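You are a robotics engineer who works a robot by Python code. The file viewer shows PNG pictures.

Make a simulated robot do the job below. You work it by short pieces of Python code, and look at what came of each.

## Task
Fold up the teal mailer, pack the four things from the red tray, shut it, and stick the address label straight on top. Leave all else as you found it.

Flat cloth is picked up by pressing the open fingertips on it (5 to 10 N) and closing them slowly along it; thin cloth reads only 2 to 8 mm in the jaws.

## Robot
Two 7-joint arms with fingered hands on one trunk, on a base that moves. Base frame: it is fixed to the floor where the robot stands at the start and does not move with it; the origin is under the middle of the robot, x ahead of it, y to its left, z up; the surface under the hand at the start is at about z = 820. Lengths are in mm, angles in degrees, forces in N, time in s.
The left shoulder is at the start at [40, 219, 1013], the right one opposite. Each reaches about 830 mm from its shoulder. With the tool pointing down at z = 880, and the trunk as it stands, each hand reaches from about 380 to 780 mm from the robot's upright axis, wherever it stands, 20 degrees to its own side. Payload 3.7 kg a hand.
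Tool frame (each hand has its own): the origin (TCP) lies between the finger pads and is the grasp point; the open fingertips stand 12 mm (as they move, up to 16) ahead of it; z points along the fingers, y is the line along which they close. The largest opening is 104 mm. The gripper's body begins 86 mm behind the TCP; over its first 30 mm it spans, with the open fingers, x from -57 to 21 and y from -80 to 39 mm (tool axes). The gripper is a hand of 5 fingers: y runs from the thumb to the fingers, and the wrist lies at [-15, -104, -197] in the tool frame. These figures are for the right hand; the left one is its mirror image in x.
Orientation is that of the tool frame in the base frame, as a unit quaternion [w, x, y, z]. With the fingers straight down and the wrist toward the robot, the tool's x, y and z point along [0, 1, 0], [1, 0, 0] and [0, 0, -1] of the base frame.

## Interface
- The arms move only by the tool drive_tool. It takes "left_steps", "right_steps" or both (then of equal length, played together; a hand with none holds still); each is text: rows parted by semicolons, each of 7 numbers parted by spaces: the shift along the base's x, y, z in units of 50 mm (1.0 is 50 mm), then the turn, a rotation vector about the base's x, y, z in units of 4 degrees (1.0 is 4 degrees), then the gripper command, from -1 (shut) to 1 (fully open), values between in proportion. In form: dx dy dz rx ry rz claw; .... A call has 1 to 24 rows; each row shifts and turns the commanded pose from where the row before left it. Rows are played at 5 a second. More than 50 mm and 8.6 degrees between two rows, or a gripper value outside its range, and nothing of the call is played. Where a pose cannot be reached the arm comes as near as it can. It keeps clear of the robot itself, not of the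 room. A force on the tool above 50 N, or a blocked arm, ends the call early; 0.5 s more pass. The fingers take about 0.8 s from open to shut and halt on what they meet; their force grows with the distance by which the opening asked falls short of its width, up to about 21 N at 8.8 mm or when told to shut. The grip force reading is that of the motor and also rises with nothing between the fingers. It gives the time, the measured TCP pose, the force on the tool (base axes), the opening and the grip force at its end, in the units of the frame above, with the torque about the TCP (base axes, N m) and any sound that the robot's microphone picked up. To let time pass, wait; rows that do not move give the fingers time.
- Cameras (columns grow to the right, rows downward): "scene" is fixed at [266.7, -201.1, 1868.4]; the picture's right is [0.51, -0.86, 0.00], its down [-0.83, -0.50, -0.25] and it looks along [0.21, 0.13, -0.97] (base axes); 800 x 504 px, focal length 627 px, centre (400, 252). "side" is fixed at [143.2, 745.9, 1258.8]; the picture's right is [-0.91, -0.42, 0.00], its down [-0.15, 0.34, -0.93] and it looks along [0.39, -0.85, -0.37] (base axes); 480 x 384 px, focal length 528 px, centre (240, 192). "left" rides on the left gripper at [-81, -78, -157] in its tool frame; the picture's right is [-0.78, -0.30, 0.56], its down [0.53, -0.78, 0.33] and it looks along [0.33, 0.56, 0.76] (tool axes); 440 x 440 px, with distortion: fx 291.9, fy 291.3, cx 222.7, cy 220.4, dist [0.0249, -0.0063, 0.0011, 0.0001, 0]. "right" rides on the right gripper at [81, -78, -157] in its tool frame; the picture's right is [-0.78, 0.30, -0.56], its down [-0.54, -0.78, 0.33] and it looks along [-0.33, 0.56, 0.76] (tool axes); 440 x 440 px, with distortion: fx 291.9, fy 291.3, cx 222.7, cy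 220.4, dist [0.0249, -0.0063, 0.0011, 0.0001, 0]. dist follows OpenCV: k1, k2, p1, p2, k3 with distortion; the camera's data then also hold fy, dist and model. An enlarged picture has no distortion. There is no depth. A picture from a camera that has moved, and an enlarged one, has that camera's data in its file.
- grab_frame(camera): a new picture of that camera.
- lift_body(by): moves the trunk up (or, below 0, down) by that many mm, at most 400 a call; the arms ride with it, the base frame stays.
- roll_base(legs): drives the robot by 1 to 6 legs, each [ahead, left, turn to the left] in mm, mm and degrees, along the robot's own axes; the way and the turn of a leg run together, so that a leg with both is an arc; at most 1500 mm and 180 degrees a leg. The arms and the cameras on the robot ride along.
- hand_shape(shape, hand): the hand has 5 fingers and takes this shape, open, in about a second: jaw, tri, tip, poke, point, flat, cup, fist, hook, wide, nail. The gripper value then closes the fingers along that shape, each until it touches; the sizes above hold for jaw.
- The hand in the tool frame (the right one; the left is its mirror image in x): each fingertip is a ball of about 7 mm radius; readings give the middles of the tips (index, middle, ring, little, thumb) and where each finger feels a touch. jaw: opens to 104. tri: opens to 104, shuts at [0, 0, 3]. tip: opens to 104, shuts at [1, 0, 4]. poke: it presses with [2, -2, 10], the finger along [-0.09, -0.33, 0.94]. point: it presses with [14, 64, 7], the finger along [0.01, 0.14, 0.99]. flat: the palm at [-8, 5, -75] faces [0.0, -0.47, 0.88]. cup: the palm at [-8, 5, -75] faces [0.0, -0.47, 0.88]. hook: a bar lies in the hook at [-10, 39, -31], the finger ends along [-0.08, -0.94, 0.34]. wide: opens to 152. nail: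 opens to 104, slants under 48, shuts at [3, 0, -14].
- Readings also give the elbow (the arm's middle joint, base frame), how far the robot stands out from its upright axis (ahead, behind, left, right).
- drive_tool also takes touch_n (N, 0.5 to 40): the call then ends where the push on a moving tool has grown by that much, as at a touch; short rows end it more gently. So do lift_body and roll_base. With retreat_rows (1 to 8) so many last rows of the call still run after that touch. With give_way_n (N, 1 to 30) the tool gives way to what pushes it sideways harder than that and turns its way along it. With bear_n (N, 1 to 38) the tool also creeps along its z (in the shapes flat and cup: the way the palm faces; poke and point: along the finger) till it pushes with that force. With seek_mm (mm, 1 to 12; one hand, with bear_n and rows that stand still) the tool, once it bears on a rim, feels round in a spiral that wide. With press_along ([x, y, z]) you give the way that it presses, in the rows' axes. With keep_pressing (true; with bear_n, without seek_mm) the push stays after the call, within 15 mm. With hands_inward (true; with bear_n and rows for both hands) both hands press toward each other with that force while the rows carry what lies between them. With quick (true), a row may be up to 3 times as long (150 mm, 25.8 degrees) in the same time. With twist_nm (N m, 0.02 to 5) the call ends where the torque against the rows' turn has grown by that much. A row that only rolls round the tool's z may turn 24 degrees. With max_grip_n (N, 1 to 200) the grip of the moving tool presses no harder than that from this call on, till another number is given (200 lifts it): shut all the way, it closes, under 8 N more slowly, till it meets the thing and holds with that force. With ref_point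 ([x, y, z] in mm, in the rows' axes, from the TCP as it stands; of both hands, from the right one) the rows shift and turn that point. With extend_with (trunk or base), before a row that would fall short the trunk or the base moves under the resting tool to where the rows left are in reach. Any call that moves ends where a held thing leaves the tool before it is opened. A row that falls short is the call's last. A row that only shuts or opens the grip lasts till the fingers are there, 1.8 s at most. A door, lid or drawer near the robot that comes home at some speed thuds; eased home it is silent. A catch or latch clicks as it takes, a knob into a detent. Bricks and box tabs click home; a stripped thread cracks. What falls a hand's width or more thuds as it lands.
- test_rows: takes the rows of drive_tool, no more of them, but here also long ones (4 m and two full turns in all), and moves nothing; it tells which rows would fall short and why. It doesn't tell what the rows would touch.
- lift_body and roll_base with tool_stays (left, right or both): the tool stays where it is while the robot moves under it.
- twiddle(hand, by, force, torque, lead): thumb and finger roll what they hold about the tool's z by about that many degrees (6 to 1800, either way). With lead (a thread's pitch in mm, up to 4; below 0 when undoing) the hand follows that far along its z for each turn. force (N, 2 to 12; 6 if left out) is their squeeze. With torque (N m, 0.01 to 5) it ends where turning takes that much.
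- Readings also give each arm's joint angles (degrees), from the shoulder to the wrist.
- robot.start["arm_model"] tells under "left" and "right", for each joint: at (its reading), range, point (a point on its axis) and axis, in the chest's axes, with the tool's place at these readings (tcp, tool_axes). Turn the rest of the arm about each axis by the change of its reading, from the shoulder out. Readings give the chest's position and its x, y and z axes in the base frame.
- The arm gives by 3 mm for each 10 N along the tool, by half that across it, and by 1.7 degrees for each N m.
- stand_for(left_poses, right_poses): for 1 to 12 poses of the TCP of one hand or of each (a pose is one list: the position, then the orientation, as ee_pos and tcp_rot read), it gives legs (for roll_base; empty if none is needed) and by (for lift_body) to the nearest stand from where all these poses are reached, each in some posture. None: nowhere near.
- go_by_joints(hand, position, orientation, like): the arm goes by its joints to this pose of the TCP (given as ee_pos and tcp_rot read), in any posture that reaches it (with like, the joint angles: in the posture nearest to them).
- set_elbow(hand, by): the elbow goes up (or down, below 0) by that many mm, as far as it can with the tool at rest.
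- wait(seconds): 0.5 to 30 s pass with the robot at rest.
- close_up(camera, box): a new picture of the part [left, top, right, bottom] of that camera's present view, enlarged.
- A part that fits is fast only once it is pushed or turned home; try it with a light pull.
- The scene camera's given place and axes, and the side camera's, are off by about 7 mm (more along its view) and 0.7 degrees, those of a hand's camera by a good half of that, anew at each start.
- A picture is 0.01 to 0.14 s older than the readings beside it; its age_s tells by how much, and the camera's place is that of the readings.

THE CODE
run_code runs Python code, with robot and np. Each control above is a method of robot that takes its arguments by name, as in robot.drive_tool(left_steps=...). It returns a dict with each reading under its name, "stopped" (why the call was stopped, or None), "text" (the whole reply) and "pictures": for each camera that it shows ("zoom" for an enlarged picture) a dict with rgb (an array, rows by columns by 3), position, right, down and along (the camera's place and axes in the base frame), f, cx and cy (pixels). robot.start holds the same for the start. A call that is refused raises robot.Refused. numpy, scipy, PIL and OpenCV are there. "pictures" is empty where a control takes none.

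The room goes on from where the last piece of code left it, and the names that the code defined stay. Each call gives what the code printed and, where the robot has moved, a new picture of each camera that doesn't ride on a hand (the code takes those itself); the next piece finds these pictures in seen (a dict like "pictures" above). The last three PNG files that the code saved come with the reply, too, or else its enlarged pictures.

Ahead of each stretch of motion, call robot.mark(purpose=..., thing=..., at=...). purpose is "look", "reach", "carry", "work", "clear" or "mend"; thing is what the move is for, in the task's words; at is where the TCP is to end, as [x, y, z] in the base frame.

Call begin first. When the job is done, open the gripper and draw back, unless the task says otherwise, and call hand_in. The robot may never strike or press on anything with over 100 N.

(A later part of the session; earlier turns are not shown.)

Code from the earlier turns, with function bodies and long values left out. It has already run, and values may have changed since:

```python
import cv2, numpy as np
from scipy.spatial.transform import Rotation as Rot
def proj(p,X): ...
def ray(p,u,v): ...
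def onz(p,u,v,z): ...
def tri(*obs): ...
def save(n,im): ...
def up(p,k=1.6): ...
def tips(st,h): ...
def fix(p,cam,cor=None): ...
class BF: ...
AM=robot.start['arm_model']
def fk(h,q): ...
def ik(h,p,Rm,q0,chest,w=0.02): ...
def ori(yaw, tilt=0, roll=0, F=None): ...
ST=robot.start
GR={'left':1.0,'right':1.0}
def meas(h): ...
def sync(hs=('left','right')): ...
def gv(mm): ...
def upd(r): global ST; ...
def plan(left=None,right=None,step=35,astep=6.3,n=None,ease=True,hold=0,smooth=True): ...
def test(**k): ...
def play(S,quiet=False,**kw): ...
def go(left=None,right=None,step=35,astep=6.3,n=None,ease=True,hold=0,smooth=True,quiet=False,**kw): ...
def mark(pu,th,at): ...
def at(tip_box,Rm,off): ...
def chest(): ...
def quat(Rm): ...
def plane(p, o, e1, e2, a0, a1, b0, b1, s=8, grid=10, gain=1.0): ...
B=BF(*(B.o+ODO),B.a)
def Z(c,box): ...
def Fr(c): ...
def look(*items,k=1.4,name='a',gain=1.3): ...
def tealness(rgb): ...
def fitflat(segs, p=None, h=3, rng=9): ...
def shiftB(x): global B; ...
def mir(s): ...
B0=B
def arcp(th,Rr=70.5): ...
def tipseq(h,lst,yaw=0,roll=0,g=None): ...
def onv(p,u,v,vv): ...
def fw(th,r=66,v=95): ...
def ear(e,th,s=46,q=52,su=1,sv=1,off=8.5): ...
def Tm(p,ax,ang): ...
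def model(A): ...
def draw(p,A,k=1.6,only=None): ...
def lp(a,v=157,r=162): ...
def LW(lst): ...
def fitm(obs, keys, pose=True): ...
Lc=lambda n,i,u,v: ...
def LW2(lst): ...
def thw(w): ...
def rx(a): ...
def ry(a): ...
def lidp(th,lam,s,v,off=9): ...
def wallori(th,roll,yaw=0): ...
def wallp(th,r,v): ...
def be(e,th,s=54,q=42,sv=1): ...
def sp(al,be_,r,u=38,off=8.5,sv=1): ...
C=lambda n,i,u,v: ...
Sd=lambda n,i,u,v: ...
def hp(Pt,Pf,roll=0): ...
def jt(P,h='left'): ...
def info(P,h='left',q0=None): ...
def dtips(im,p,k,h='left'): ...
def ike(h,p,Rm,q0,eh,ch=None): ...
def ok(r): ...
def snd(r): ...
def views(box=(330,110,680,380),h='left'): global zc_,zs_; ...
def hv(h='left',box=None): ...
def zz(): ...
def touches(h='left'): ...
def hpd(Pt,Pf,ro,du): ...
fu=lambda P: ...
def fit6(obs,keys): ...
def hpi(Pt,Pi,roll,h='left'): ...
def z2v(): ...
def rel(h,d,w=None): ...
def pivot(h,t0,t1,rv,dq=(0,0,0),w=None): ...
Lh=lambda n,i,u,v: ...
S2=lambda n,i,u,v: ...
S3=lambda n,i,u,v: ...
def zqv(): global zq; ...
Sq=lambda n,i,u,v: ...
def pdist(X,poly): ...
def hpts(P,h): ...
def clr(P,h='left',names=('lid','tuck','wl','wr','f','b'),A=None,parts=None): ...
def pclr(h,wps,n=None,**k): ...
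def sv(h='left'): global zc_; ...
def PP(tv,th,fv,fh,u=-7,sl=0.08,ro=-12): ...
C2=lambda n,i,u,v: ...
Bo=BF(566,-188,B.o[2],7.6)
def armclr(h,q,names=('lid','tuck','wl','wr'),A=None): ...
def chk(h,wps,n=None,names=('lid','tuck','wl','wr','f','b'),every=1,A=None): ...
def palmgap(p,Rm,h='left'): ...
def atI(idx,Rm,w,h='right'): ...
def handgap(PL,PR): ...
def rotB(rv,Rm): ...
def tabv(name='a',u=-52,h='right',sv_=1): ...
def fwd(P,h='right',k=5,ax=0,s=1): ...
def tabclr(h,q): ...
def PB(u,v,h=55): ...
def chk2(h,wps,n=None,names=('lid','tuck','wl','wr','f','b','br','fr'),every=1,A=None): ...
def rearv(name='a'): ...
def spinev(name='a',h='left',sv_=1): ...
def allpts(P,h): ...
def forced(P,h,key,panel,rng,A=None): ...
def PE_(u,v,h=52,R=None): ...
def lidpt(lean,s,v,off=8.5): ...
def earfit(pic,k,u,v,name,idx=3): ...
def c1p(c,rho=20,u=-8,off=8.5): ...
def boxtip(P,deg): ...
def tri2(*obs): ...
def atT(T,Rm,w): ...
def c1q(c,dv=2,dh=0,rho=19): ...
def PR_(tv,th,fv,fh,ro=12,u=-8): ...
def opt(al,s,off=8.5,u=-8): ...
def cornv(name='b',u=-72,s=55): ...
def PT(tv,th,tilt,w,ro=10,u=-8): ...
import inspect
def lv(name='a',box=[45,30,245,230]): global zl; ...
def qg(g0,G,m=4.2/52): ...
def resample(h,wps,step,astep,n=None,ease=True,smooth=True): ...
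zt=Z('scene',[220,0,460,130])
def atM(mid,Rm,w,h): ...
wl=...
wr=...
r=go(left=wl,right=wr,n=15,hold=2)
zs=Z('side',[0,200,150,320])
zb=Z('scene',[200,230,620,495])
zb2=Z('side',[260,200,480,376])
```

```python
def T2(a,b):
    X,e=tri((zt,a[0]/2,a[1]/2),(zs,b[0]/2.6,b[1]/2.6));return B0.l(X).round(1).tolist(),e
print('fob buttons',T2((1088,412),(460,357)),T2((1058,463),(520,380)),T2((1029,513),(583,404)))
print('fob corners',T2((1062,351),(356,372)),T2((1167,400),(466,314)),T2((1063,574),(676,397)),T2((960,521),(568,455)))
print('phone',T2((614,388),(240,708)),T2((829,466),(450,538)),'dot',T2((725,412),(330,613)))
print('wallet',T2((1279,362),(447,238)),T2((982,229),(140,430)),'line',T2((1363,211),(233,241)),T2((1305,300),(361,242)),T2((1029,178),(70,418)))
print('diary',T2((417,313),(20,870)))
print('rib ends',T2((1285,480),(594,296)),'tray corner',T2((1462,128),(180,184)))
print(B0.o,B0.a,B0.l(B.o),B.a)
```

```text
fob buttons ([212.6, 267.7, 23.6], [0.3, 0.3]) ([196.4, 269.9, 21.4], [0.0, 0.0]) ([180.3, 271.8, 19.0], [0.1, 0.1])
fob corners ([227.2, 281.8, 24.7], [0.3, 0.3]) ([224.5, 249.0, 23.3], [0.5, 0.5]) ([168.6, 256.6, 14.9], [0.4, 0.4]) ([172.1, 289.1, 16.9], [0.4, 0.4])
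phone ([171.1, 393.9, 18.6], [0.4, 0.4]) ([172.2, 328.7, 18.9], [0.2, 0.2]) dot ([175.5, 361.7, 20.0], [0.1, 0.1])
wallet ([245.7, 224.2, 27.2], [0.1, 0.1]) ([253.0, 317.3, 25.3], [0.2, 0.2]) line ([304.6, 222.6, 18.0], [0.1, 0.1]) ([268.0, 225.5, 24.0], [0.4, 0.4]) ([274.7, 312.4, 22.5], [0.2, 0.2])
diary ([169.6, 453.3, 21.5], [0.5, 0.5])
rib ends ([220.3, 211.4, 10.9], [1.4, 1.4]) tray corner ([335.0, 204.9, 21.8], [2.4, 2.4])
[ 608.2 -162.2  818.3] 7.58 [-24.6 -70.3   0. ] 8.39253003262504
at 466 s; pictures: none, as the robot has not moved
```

```python
f0=lambda x,y,h:B0.l(onz(zt,x/2,y/2,818.3+h)).round(1).tolist()
print('phone far',f0(802,2,19.5),f0(1011,72,19.5),'near',f0(614,388,19.5),f0(829,466,19.5))
print('diary',f0(193,233,23),f0(417,313,23),f0(574,17,23))
print('ribs',f0(203,327,11),f0(1050,637,11),f0(175,380,11),f0(495,205,11),f0(565,65,11))
print('rim',f0(84,432,22),f0(297,0,22),f0(1110,0,22),f0(1455,120,22),f0(1475,160,22),f0(1272,650,22))
print('wallet far',f0(1088,79,17),f0(1381,208,17))
def chestat(du,dv,dh,z=1080.3):
    o=np.array([76.2,-232.0,z])+B0.R@np.array([du,dv,0]);return o,Rot.from_euler('z',7.45+dh,degrees=True).as_matrix()
PK={'phone':(B0.w([240,356,19]),ori(0,0,-8,B0)),'diary':(B0.w([222,478,20]),ori(0,0,-8,B0)),'wallet':(B0.w([280,264,17]),ori(-4.5,-5,-8,B0)),'fob':(B0.w([197,267,18]),ori(-7,8,-8,B0)),
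 'place':(B.w([2,0,12]),ori(-90,0,-8)),'placeup':(B.w([10,0,110]),ori(-90,0,-8)),'wing0':(B.w([-91,158,178]),ori(0,-11,0)),'wing1':(B.w([30,103,135]),ori(-90,0,-12))}
PKR={'wing0':(B.w([-91,-158,178]),ori(0,-11,0)),'wing1':(B.w([30,-103,135]),ori(90,0,12)),'tuck':(B.w([30,0,188]),ori(0,0,6))}
for st in [(45,70,-15,1080),(45,70,-15,1040),(45,100,-20,1040),(45,50,-10,1040)]:
    ch=chestat(*st);print(st)
    for h,D in (('left',PK),('right',PKR)):
        for k,(p,Rm) in D.items():
            q,e_,pts=ik(h,p,Rm,np.array(ST[h+'_joint angles']),ch)
            print('  ',h,k,'e%.0f'%e_,q.round(0).astype(int).tolist(),'d%.0f'%np.linalg.norm(pts[5]-pts[1]),'elb',B.l(pts[3]).round(0))
print(AM['left']['range'],AM['right']['range'])
```

```text
phone far [303.1, 395.3, 19.5] [305.6, 331.4, 19.5] near [170.3, 393.4, 19.5] [171.7, 328.5, 19.5]
diary [166.4, 520.7, 23.0] [168.3, 452.3, 23.0] [271.0, 451.7, 23.0]
ribs [146.6, 511.0, 11.0] [151.8, 253.5, 11.0] [128.6, 510.9, 11.0] [214.0, 451.8, 11.0] [262.9, 452.5, 11.0]
rim [99.3, 521.7, 22.0] [245.7, 526.9, 22.0] [336.5, 313.9, 22.0] [339.1, 208.8, 22.0] [329.4, 198.8, 22.0] [166.8, 193.4, 22.0]
wallet far [313.7, 311.0, 17.0] [308.0, 218.5, 17.0]
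(45, 70, -15, 1080)
   left phone e0 [75, 56, -73, 60, 75, -52, 22] d549 elb [-117.  539.  219.]
   left diary e0 [76, 63, -75, 48, 92, -51, -1] d573 elb [-142.  569.  228.]
   left wallet e0 [83, 35, -82, 33, 86, -55, 10] d597 elb [-62. 432. 233.]
   left fob e0 [59, 59, -58, 85, 54, -52, 39] d476 elb [-141.  555.  180.]
   left place e0 [75, 25, -78, 84, 94, -61, -19] d481 elb [-59. 379. 189.]
   left placeup e0 [85, 24, -74, 82, 101, -69, -16] d486 elb [-51. 372. 241.]
   left wing0 e0 [104, 37, -76, 128, 88, -108, 104] d303 elb [-74. 448. 332.]
   left wing1 e0 [85, 37, -70, 85, 111, -77, -23] d478 elb [-65. 446. 246.]
   right wing0 e0 [71, 40, -38, 113, 70, -113, 39] d369 elb [-310. -329.  196.]
   right wing1 e0 [84, 10, -46, 37, 92, -113, -69] d592 elb [-196. -200.  244.]
   right tuck e0 [70, 8, -38, 98, 41, -109, 40] d432 elb [-206. -187.  168.]
(45, 70, -15, 1040)
   left phone e0 [79, 57, -73, 61, 76, -57, 22] d547 elb [-116.  541.  194.]
   left diary e0 [80, 64, -74, 49, 90, -56, 0] d571 elb [-142.  571.  202.]
   left wallet e0 [87, 35, -82, 34, 86, -59, 11] d595 elb [-62. 435. 212.]
   left fob e0 [66, 60, -60, 86, 58, -56, 39] d472 elb [-137.  558.  160.]
   left place e0 [79, 25, -76, 85, 97, -64, -16] d478 elb [-55. 378. 170.]
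   left placeup e0 [89, 23, -73, 81, 104, -72, -15] d491 elb [-50. 368. 224.]
   left wing0 e0 [113, 37, -78, 124, 95, -106, 101] d322 elb [-87. 452. 331.]
   left wing1 e0 [89, 36, -69, 83, 113, -81, -22] d485 elb [-63. 440. 226.]
   right wing0 e0 [81, 41, -42, 109, 76, -113, 40] d385 elb [-305. -333.  196.]
   right wing1 e0 [91, 10, -56, 32, 102, -113, -69] d597 elb [-195. -198.  241.]
   right tuck e0 [76, 8, -38, 94, 45, -110, 41] d445 elb [-197. -188.  163.]
(45, 100, -20, 1040)
   left phone e0 [76, 64, -70, 69, 72, -58, 29] d526 elb [-107.  571.  192.]
   left diary e0 [77, 73, -73, 61, 87, -55, 9] d547 elb [-142.  608.  204.]
   left wallet e0 [85, 44, -79, 46, 79, -60, 20] d577 elb [-51. 475. 206.]
   left fob e0 [63, 65, -59, 92, 55, -57, 46] d453 elb [-120.  581.  165.]
   left place e0 [79, 27, -76, 86, 95, -63, -12] d474 elb [-37. 384. 170.]
   left placeup e0 [89, 25, -73, 82, 102, -71, -11] d487 elb [-32. 374. 223.]
   left wing0 e0 [115, 37, -80, 124, 96, -107, 106] d323 elb [-64. 447. 338.]
   left wing1 e0 [89, 40, -69, 86, 111, -79, -18] d475 elb [-43. 452. 225.]
   right wing0 e0 [79, 36, -40, 103, 72, -113, 32] d411 elb [-325. -300.  188.]
   right wing1 e9 [99, -1, -82, 8, 121, -113, -86] d611 elb [-205. -128.  276.]
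   right tuck e0 [78, 7, -40, 90, 47, -106, 37] d461 elb [-223. -175.  171.]
(45, 50, -10, 1040)
   left phone e0 [83, 48, -76, 51, 80, -56, 15] d567 elb [-123.  513.  198.]
   left diary e0 [84, 53, -76, 36, 94, -57, -9] d593 elb [-138.  534.  205.]
   left wallet e2 [89, 19, -83, 8, 95, -59, -6] d611 elb [-68. 360. 220.]
   left fob e0 [69, 53, -62, 81, 60, -55, 33] d491 elb [-149.  538.  157.]
   left place e0 [79, 21, -77, 82, 99, -65, -20] d488 elb [-74. 371. 170.]
   left placeup e0 [89, 19, -73, 77, 105, -73, -19] d501 elb [-68. 360. 225.]
   left wing0 e0 [112, 36, -77, 123, 93, -105, 97] d328 elb [-110.  456.  327.]
   left wing1 e0 [90, 31, -70, 78, 114, -83, -26] d498 elb [-81. 428. 228.]
   right wing0 e0 [82, 47, -43, 115, 79, -113, 47] d364 elb [-288. -356.  204.]
   right wing1 e0 [85, 18, -48, 47, 99, -113, -59] d575 elb [-183. -235.  211.]
   right tuck e0 [76, 11, -38, 98, 45, -113, 46] d429 elb [-175. -201.  162.]
[[-66.0, 170.0], [-23.0, 147.0], [-147.0, 147.0], [2.0, 144.0], [-164.0, 164.0], [-115.0, 115.0], [-172.0, 172.0]] [[-66.0, 170.0], [-23.0, 147.0], [-147.0, 147.0], [2.0, 144.0], [-164.0, 164.0], [-115.0, 115.0], [-172.0, 172.0]]
at 466 s; pictures: none, as the robot has not moved
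```

```python
sync()
wl=[rel('left',(0,4,28)),(B.w([25,215,140]),ori(-62,0,-8),22),(B0.w([135,325,135]),ori(-8,0,-8,B0),22)]
wr=[rel('right',(0,-4,25)),(B.w([-5,-175,160]),ori(72,0,6),22)]
chk2('left',wl,n=16,names=('lid','tuck','wl','f','b'),every=2)
chk2('right',wr,n=16,names=('lid','tuck','wr','f','b'),every=4)
```

```text
0 [ -8. 124. 117.] [(54, 'fing', 'f'), (56, 'fing', 'lid')] ((126, 'wl'), [-169, 380, 234]) (190, [42, 189, 306]) [83, 30, -70, 78, 111, -78, -41] e0
2 [ -3. 142. 130.] [(62, 'fing', 'f'), (66, 'fing', 'wl')] ((144, 'wl'), [-178, 398, 243]) (199, [34, 209, 320]) [84, 33, -70, 81, 109, -76, -33] e0
4 [ 11. 181. 138.] [(82, 'fing', 'f'), (85, 'fing', 'wl')] ((172, 'wl'), [-192, 421, 250]) (208, [30, 247, 330]) [86, 38, -70, 82, 107, -75, -25] e0
6 [ 30. 226. 140.] [(111, 'fing', 'f'), (117, 'fing', 'wl')] ((201, 'wl'), [-208, 443, 255]) (216, [28, 287, 333]) [86, 43, -71, 82, 104, -73, -18] e0
8 [ 56. 269. 140.] [(127, 'fing', 'table'), (130, 'thumb', 'table')] ((227, 'wl'), [-221, 458, 258]) (222, [28, 323, 333]) [87, 47, -72, 80, 100, -70, -10] e0
10 [ 87. 311. 139.] [(127, 'fing', 'table'), (129, 'thumb', 'table')] ((251, 'wl'), [-225, 462, 261]) (227, [38, 353, 333]) [88, 48, -73, 75, 95, -68, -4] e0
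12 [120. 347. 138.] [(125, 'fing', 'table'), (128, 'thumb', 'table')] ((268, 'wl'), [-221, 457, 265]) (229, [54, 376, 331]) [89, 47, -74, 68, 91, -67, 1] e0
14 [150. 378. 136.] [(124, 'fing', 'table'), (126, 'thumb', 'table')] ((277, 'wl'), [-210, 445, 269]) (230, [72, 394, 329]) [90, 44, -76, 59, 88, -65, 4] e0
15 [165. 393. 135.] [(123, 'fing', 'table'), (125, 'thumb', 'table')] ((278, 'wl'), [-203, 436, 271]) (231, [83, 401, 328]) [91, 42, -76, 53, 87, -64, 5] e0
0 [  -6. -124.   99.] [(39, 'fing', 'f'), (54, 'fing', 'b')] ((65, 'wr'), [-200, -364, 166]) (129, [52, -282, 292]) [66, 34, -38, 73, 94, -104, -54] e0
4 [  -6. -130.  123.] [(57, 'fing', 'f'), (59, 'fing', 'wr')] ((79, 'wr'), [-198, -366, 178]) (139, [49, -288, 317]) [68, 34, -37, 73, 95, -105, -51] e0
8 [  -6. -144.  145.] [(66, 'fing', 'wr'), (66, 'thumb', 'wr')] ((99, 'wr'), [-203, -377, 187]) (149, [37, -304, 339]) [70, 36, -36, 75, 95, -104, -44] e0
12 [  -5. -162.  158.] [(68, 'thumb', 'wr'), (71, 'fing', 'wr')] ((117, 'wr'), [-210, -389, 192]) (156, [27, -323, 352]) [70, 39, -34, 76, 94, -104, -40] e0
15 [  -5. -175.  160.] [(70, 'thumb', 'wr'), (72, 'fing', 'wr')] ((128, 'wr'), [-216, -397, 193]) (159, [21, -336, 355]) [70, 41, -34, 77, 94, -103, -38] e0
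at 466 s; pictures: none, as the robot has not moved
```

```python
robot.mark(purpose='reach',thing='phone in the red tray',at=PK['phone'][0].tolist())
r=ok(go(left=wl,right=wr,n=16,quiet=True));snd(r)
r=upd(robot.roll_base(legs=[[33,75,-15]],tool_stays='left'));print(r['text']);sync()
print('robot in B0',B0.l([*r['robot x, y, heading'][:2],0]).round(1))
sv('right');pl=hv('left')
```

```text
sound: []
time: 473.4
left_ee_pos: [696.2, 181.2, 940.9]
left_tcp_rot: [0.046, 0.706, 0.704, -0.061]
left_contact_force: [0.4, -0.1, 0.2]
left_torque: [0.0, -0.01, -0.01]
left_gripper_width: 21.8
left_grasp_force: 0.0
left_shape: jaw
left_fingertips: [[-6.5, 17.2, 3.6], [10.9, 17.8, 4.7], [28.3, 17.7, -0.3], [42.6, 21.8, -12.1], [1.1, -19.8, 3.4]]
left_joint angles: [84.7, 72.3, -73.4, 91.1, 79.6, -65.7, 29.6]
left_elbow: [328.1, 332.3, 1078.6]
right_ee_pos: [580.6, -471.6, 967.9]
right_tcp_rot: [-0.059, 0.212, 0.976, 0.008]
right_contact_force: [0.1, 0.8, -0.2]
right_torque: [-0.01, 0.02, 0.01]
right_gripper_width: 21.4
right_grasp_force: 0.0
right_shape: jaw
right_fingertips: [[5.5, 17.7, 3.7], [-10.9, 18.7, 4.6], [-26.5, 18.7, -0.2], [-42.2, 20.9, -11.6], [-0.1, -18.5, 3.2]]
right_joint angles: [70.6, 43.8, -39.0, 77.3, 97.5, -100.0, -38.7]
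right_elbow: [319.9, -620.3, 1019.0]
trunk travel left (down, up): [-322.0, 150.0]
robot x, y, heading: [108.6, -160.7, -7.3]
stands out: [596.0, 388.0, 579.0, 505.0]
chest position: [108.0, -158.2, 1083.2]
chest axes: [[0.9917, -0.1289, -0.0017], [0.1289, 0.9917, -0.0003], [0.0017, 0.0001, 1.0]]
stops so far: 1
robot in B0 [-495.    67.4 -818.3]
at 473 s; pictures: scene, side, c.png, a.png
```

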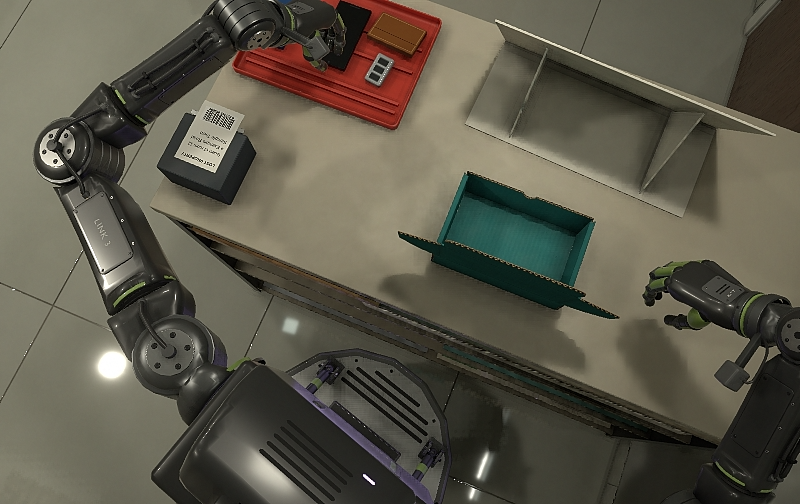

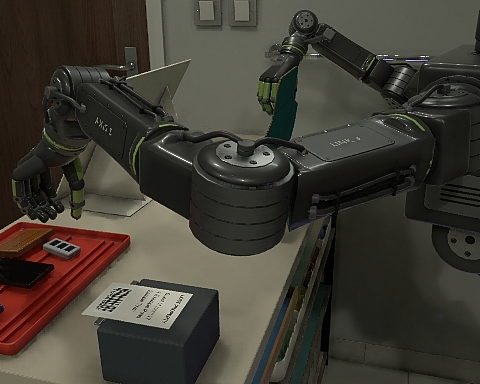

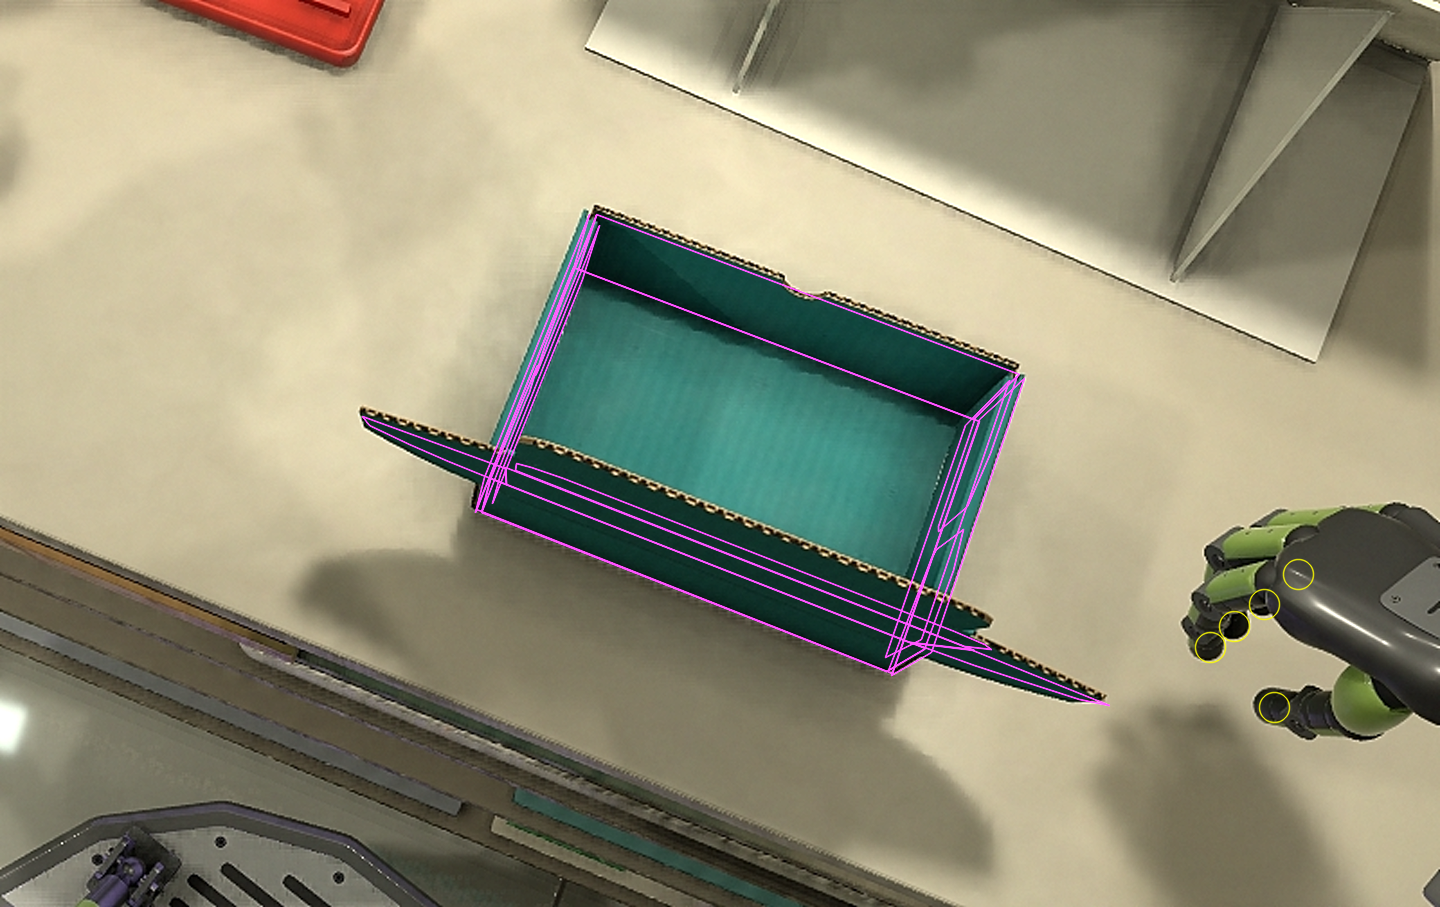

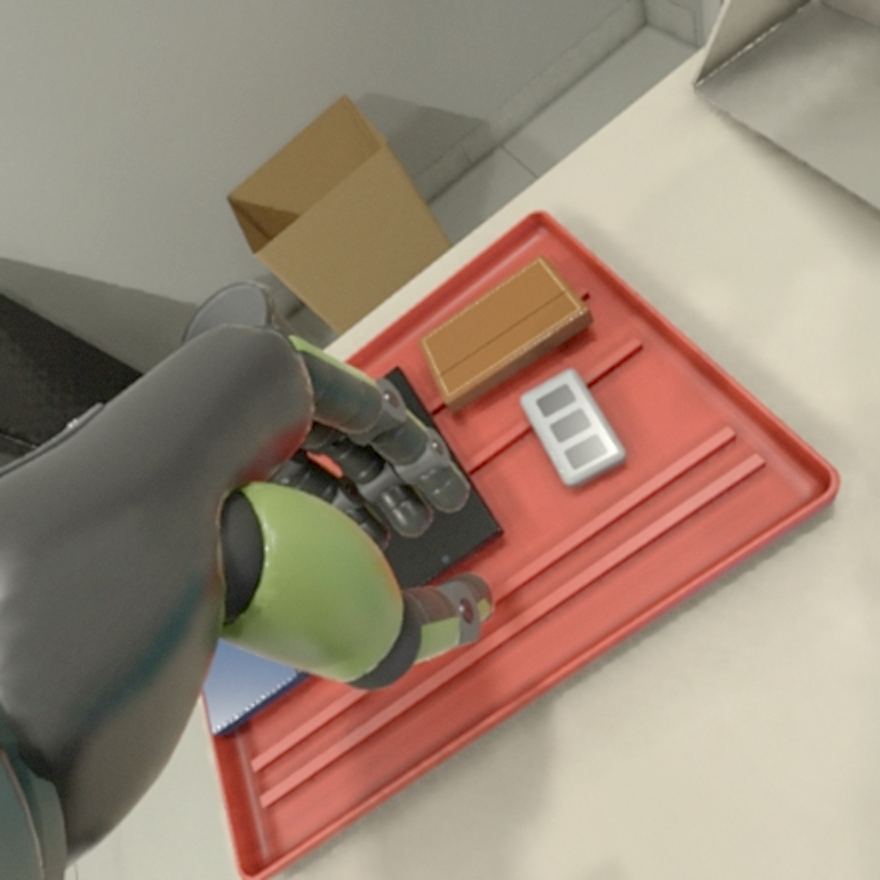

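```python
r=upd(robot.hand_shape(shape='wide',hand='left'));GR['left']=1.0;sync(['left'])
print(r['left_fingertips'],r['left_gripper_width'],B0.l(meas('left')[0]))
zh=Z('left',[150,90,350,290]);im=up(zh,2.4).copy()
PTS=[(212.6,267.7,23.6),(196.4,269.9,21.4),(180.3,271.8,19.0),(172,328.6,19.5),(305.6,331.4,19.5),(175.5,361.7,20),(245.7,224.2,27.2),(253,317.3,25.3),(304.6,222.6,18.0),(268.0,225.5,24.0),(274.7,312.4,22.5)]
for X in PTS:
    c=proj(zh,B0.w(X))[0]*2.4;cv2.circle(im,tuple(c.round().astype(int).tolist()),4,(0,255,255),1,cv2.LINE_AA)
save('a',im);pl=Fr('left');save('b',up(pl,2))
zsd=Z('side',[0,60,200,290]);save('c',np.clip(up(zsd,2.4)*1.6,0,255))
```

```text
[[-5.7, 81.2, -13.6], [10.8, 79.4, -10.1], [27.1, 78.2, -13.9], [45.7, 72.3, -31.8], [0.9, -81.7, -12.9]] 148.0 [133.  328.8 122.4]
at 474 s; pictures: scene, side, a.png, b.png, c.png
```

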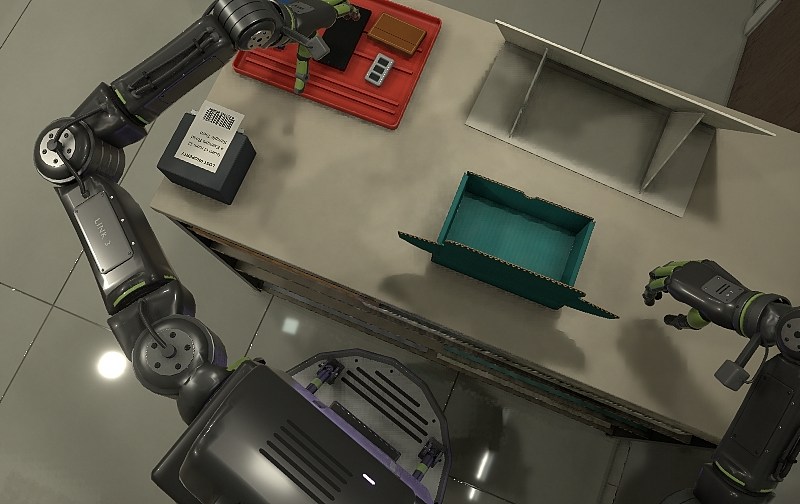

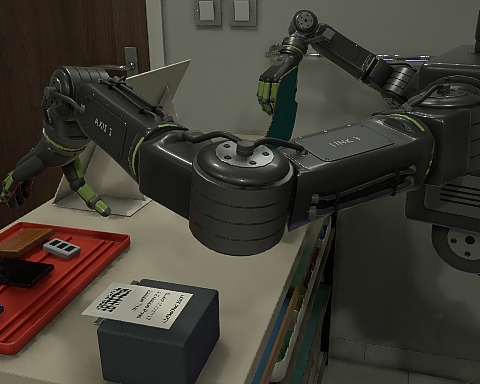

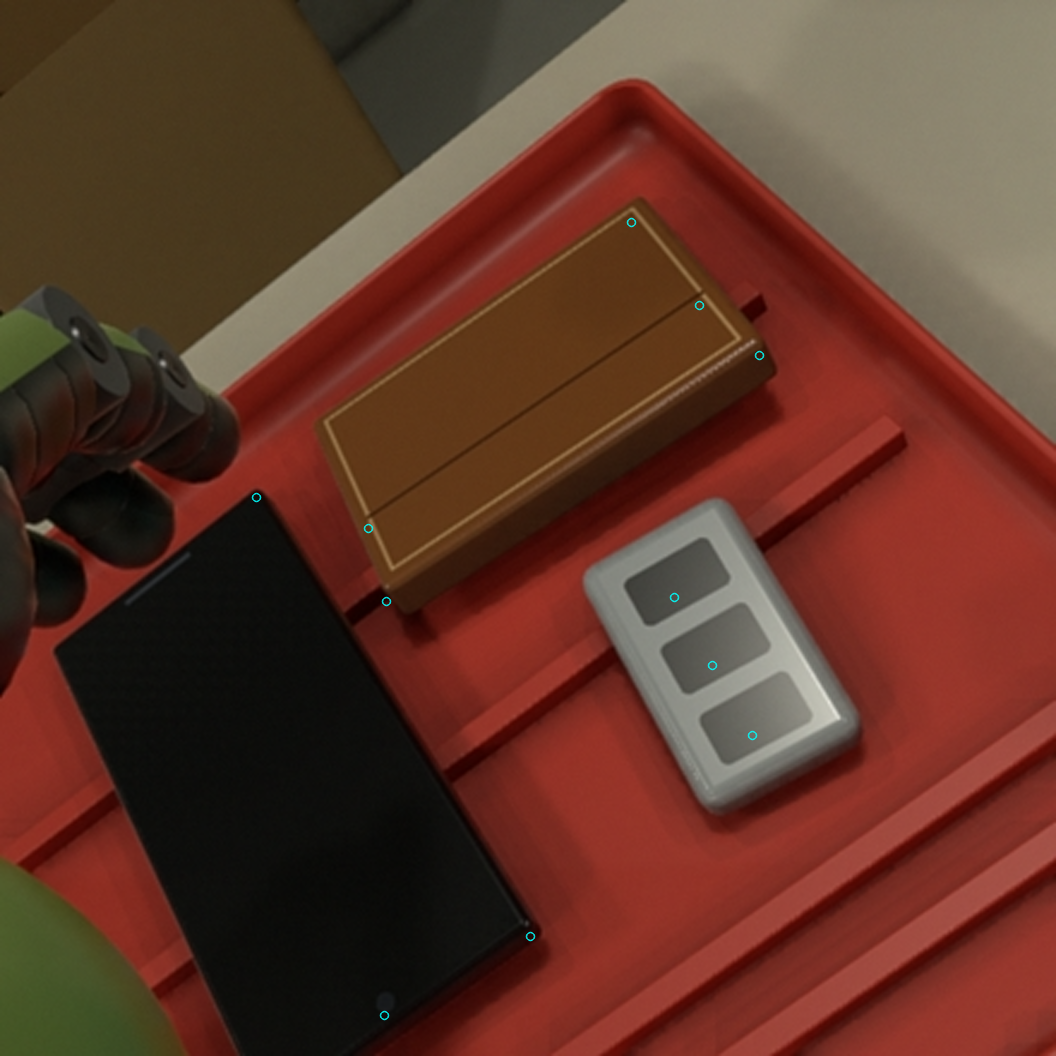

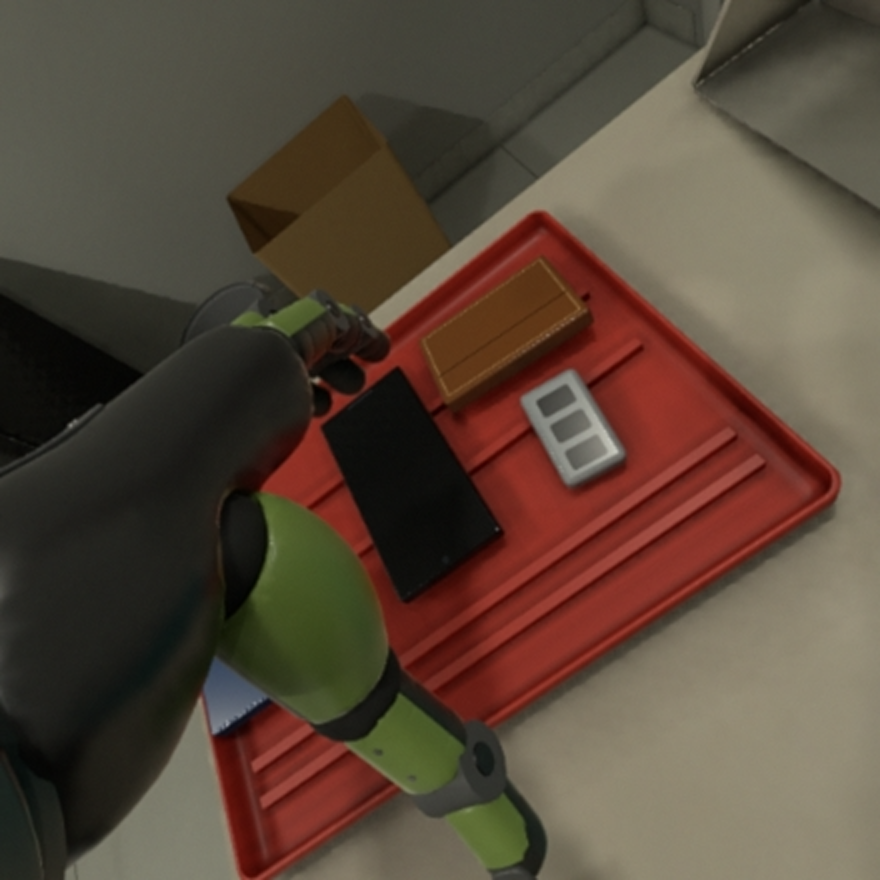

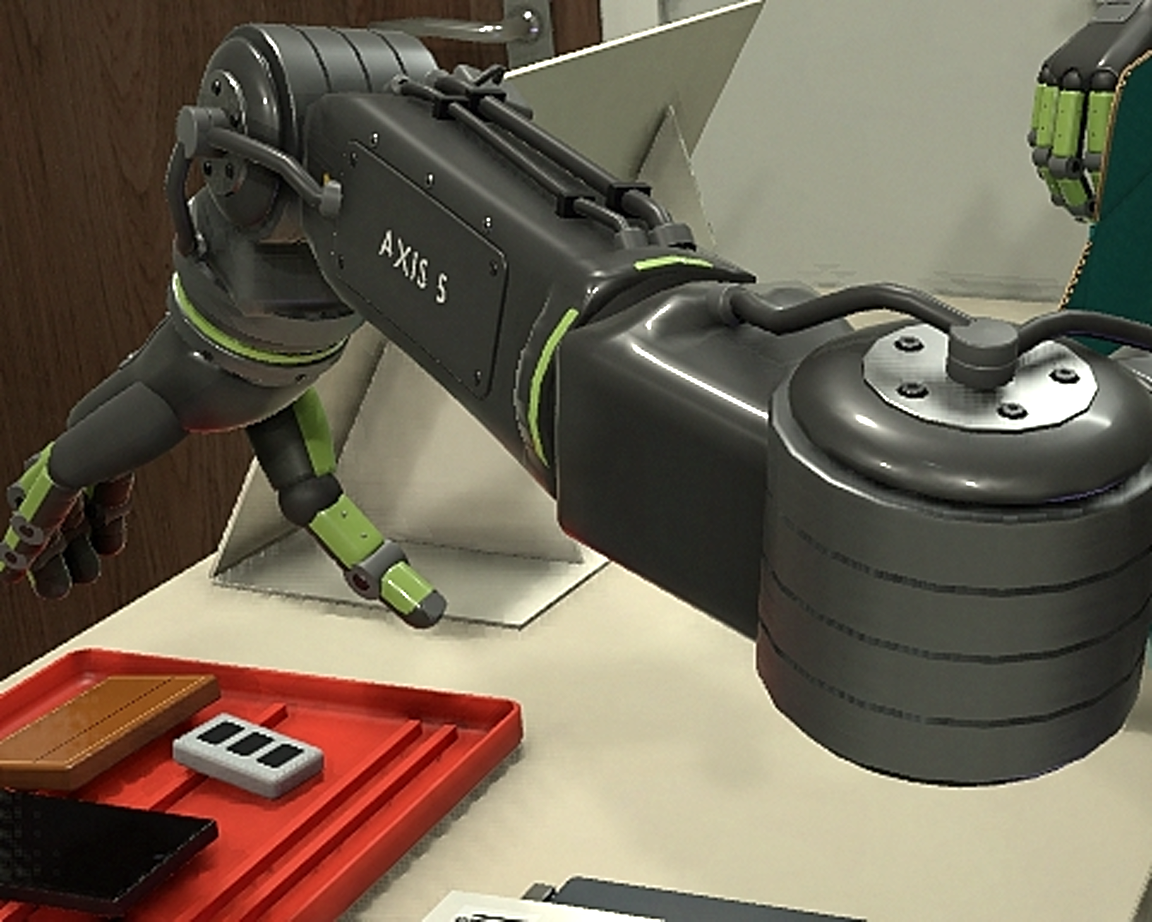

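```python
za=Z('scene',[230,0,430,126]);zc=Z('side',[0,150,130,254])
ia=dtips(np.clip(up(za,1.8)*1.6,0,255).astype(np.uint8),za,1.8,'left');save('a',ia)
ic=dtips(np.clip(up(zc,2.4)*1.8,0,255).astype(np.uint8),zc,2.4,'left');save('b',ic)
def T3(a,b,c):
    o=[(zt,a[0]/2,a[1]/2)]+([(zs,b[0]/2.6,b[1]/2.6)] if b else [])+[(zh,c[0]/2.4,c[1]/2.4)]
    X,e=tri(*o);return B0.l(X).round(1).tolist(),e
print(T3((1088,412),(460,357),(677,582)),T3((1058,463),(520,380),(716,648)),T3((1029,513),(583,404),(756,718)))
print(T3((725,412),(330,613),(386,1002)),T3((1363,211),(233,241),(633,208)),T3((1305,300),(361,242),(703,295)),T3((1029,178),(70,418),(368,516)))
print(T3((1011,72),None,(259,489)),T3((802,2),None,(54,651)))
for k,(p,Rm) in {'ph+90':(B0.w([236,362,19]),ori(91,0,-8,B0)),'ph place':(B.w([3,0,32]),ori(-18,-8,-8)),'fob':PK['fob'],'wallet':PK['wallet'],'diary':PK['diary']}.items():
    q,e_,pts=ik('left',p,Rm,np.array(ST['left_joint angles']),chest());print(k,'e%.0f'%e_,q.round(0).astype(int).tolist(),'d%.0f'%np.linalg.norm(pts[5]-pts[1]),'elb',B.l(pts[3]).round(0))
```

```text
([213.5, 266.7, 23.6], [1.3, 0.8, 1.7]) ([197.4, 268.7, 21.3], [1.6, 0.6, 1.9]) ([181.4, 270.6, 18.8], [1.5, 0.6, 1.9])
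([176.5, 361.0, 19.6], [1.3, 0.2, 1.4]) ([305.3, 221.7, 18.5], [1.3, 0.9, 1.9]) ([268.5, 224.7, 24.3], [0.9, 0.8, 1.4]) ([275.6, 311.6, 22.6], [1.3, 0.5, 1.7])
([301.1, 329.0, 26.3], [0.3, 0.3]) ([297.8, 391.8, 27.8], [0.4, 0.4])
ph+90 e0 [85, 28, -90, 31, 52, -91, 113] d599 elb [-58. 397. 239.]
ph place e0 [80, 21, -83, 100, 55, -81, 79] d424 elb [-58. 358. 214.]
fob e0 [72, 60, -77, 84, 59, -46, 44] d481 elb [-139.  558.  216.]
wallet e0 [81, 32, -74, 29, 81, -56, 7] d601 elb [-64. 420. 229.]
diary e0 [73, 62, -70, 46, 90, -52, -3] d577 elb [-142.  563.  224.]
at 474 s; pictures: a.png, b.png
```

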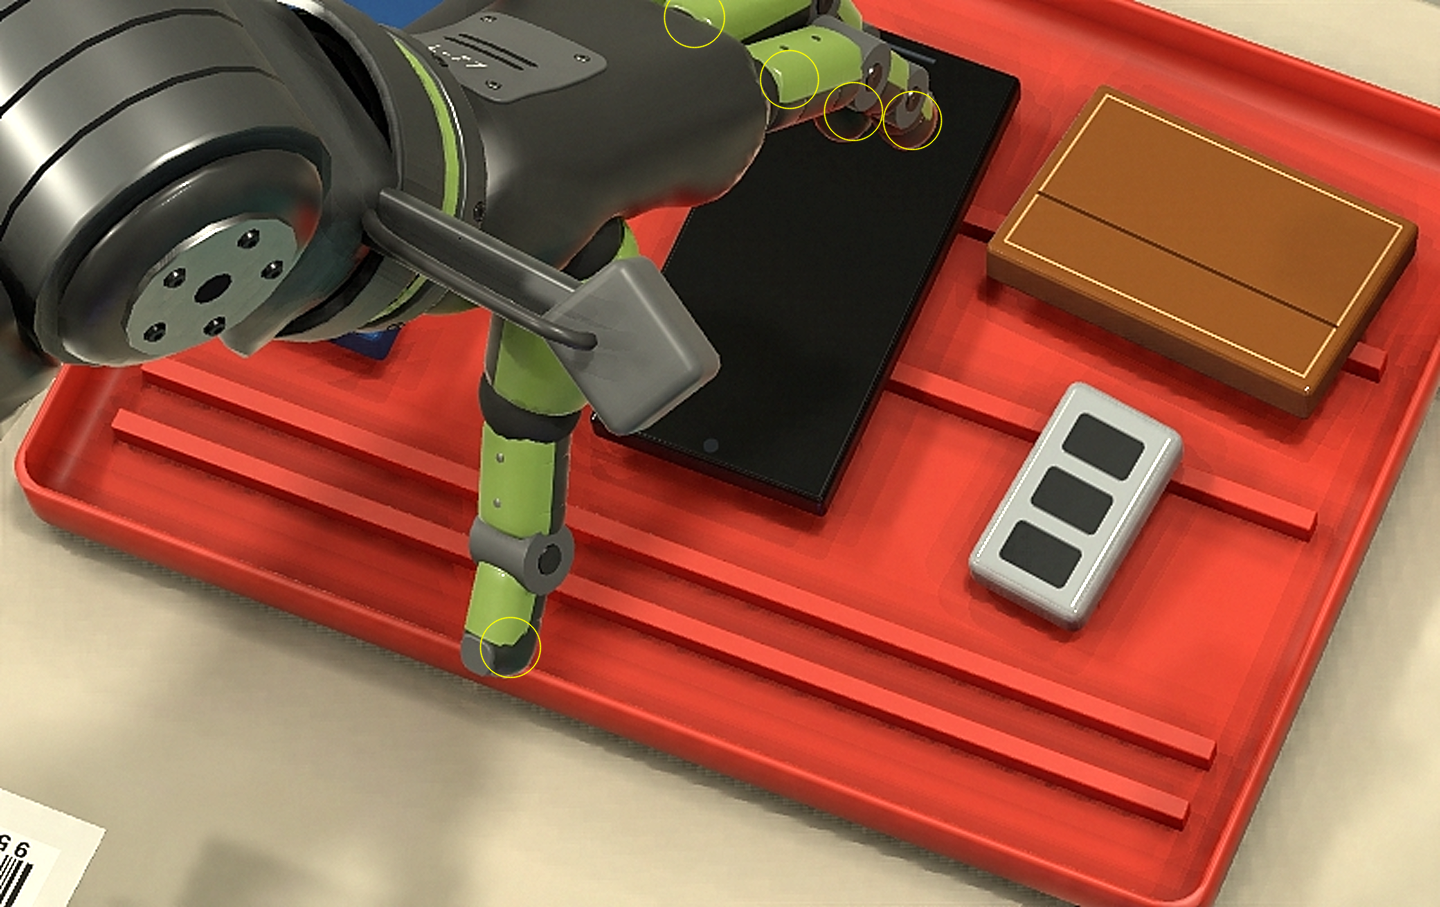

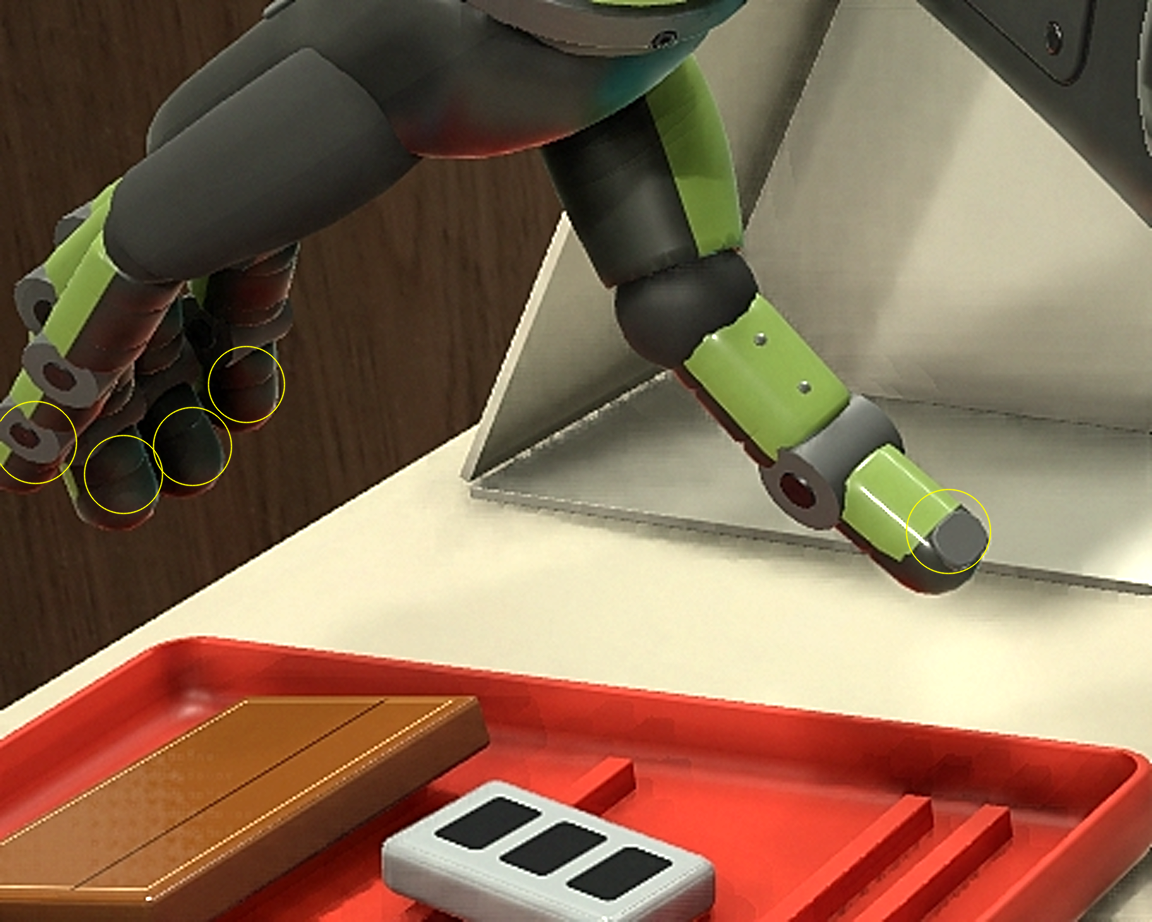

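```python
WD=104/152
Rd=ori(0.7,0,-8,B0)
robot.mark(purpose='reach',thing='diary in the red tray',at=B0.w([220.5,478,21.5]).tolist())
wl=[(B0.w([200,445,100]),Rd,135*WD),(B0.w([220.5,478,58]),Rd,120*WD)]
r=ok(go(left=wl,n=9));print(r['left_fingertips'],B0.l(meas('left')[0]).round(1),B0.l(tips(r,'left')).round(1).tolist())
pl=Fr('left');im=np.clip(up(pl,2.2)*1.5,0,255).astype(np.uint8)
D=np.array([(167.4,519.7,25),(169.3,451.3,25),(272,450.7,25),(271,519.5,25)])
cv2.polylines(im,[(proj(pl,B0.w(D))*2.2).round().astype(np.int32)],True,(0,255,255),1,cv2.LINE_AA);save('a',dtips(im,pl,2.2))
zc=Z('side',[0,180,150,300]);save('b',dtips(np.clip(up(zc,2.2)*1.8,0,255).astype(np.uint8),zc,2.2,'left'))
```

```text
t 476.7 stopped None {}
  left tcp [253.5 546.3  57.7] err [ 0.6  1.5 -0.3] F [ 0.9  0.3 -0.6] w 120.1 gf 0.1 elbow [-145.  569.  236.] q [ 77.  63. -69.  49.  87. -57.   0.]
    tips [[318.8, 540.9, 59.8], [319.4, 557.0, 55.5], [322.2, 573.2, 57.2], [319.1, 592.2, 76.5], [186.2, 546.5, 60.9]]
[[-5.5, 65.3, -1.4], [11.1, 65.9, 0.6], [26.9, 68.6, -3.3], [43.0, 65.4, -25.1], [-0.5, -67.3, -3.2]] [221.1 479.5  57.7] [[286.4, 475.0, 59.8], [286.9, 491.2, 55.5], [289.4, 507.4, 57.2], [286.0, 526.4, 76.5], [153.8, 478.8, 60.9]]
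at 477 s; pictures: scene, side, a.png, b.png
```

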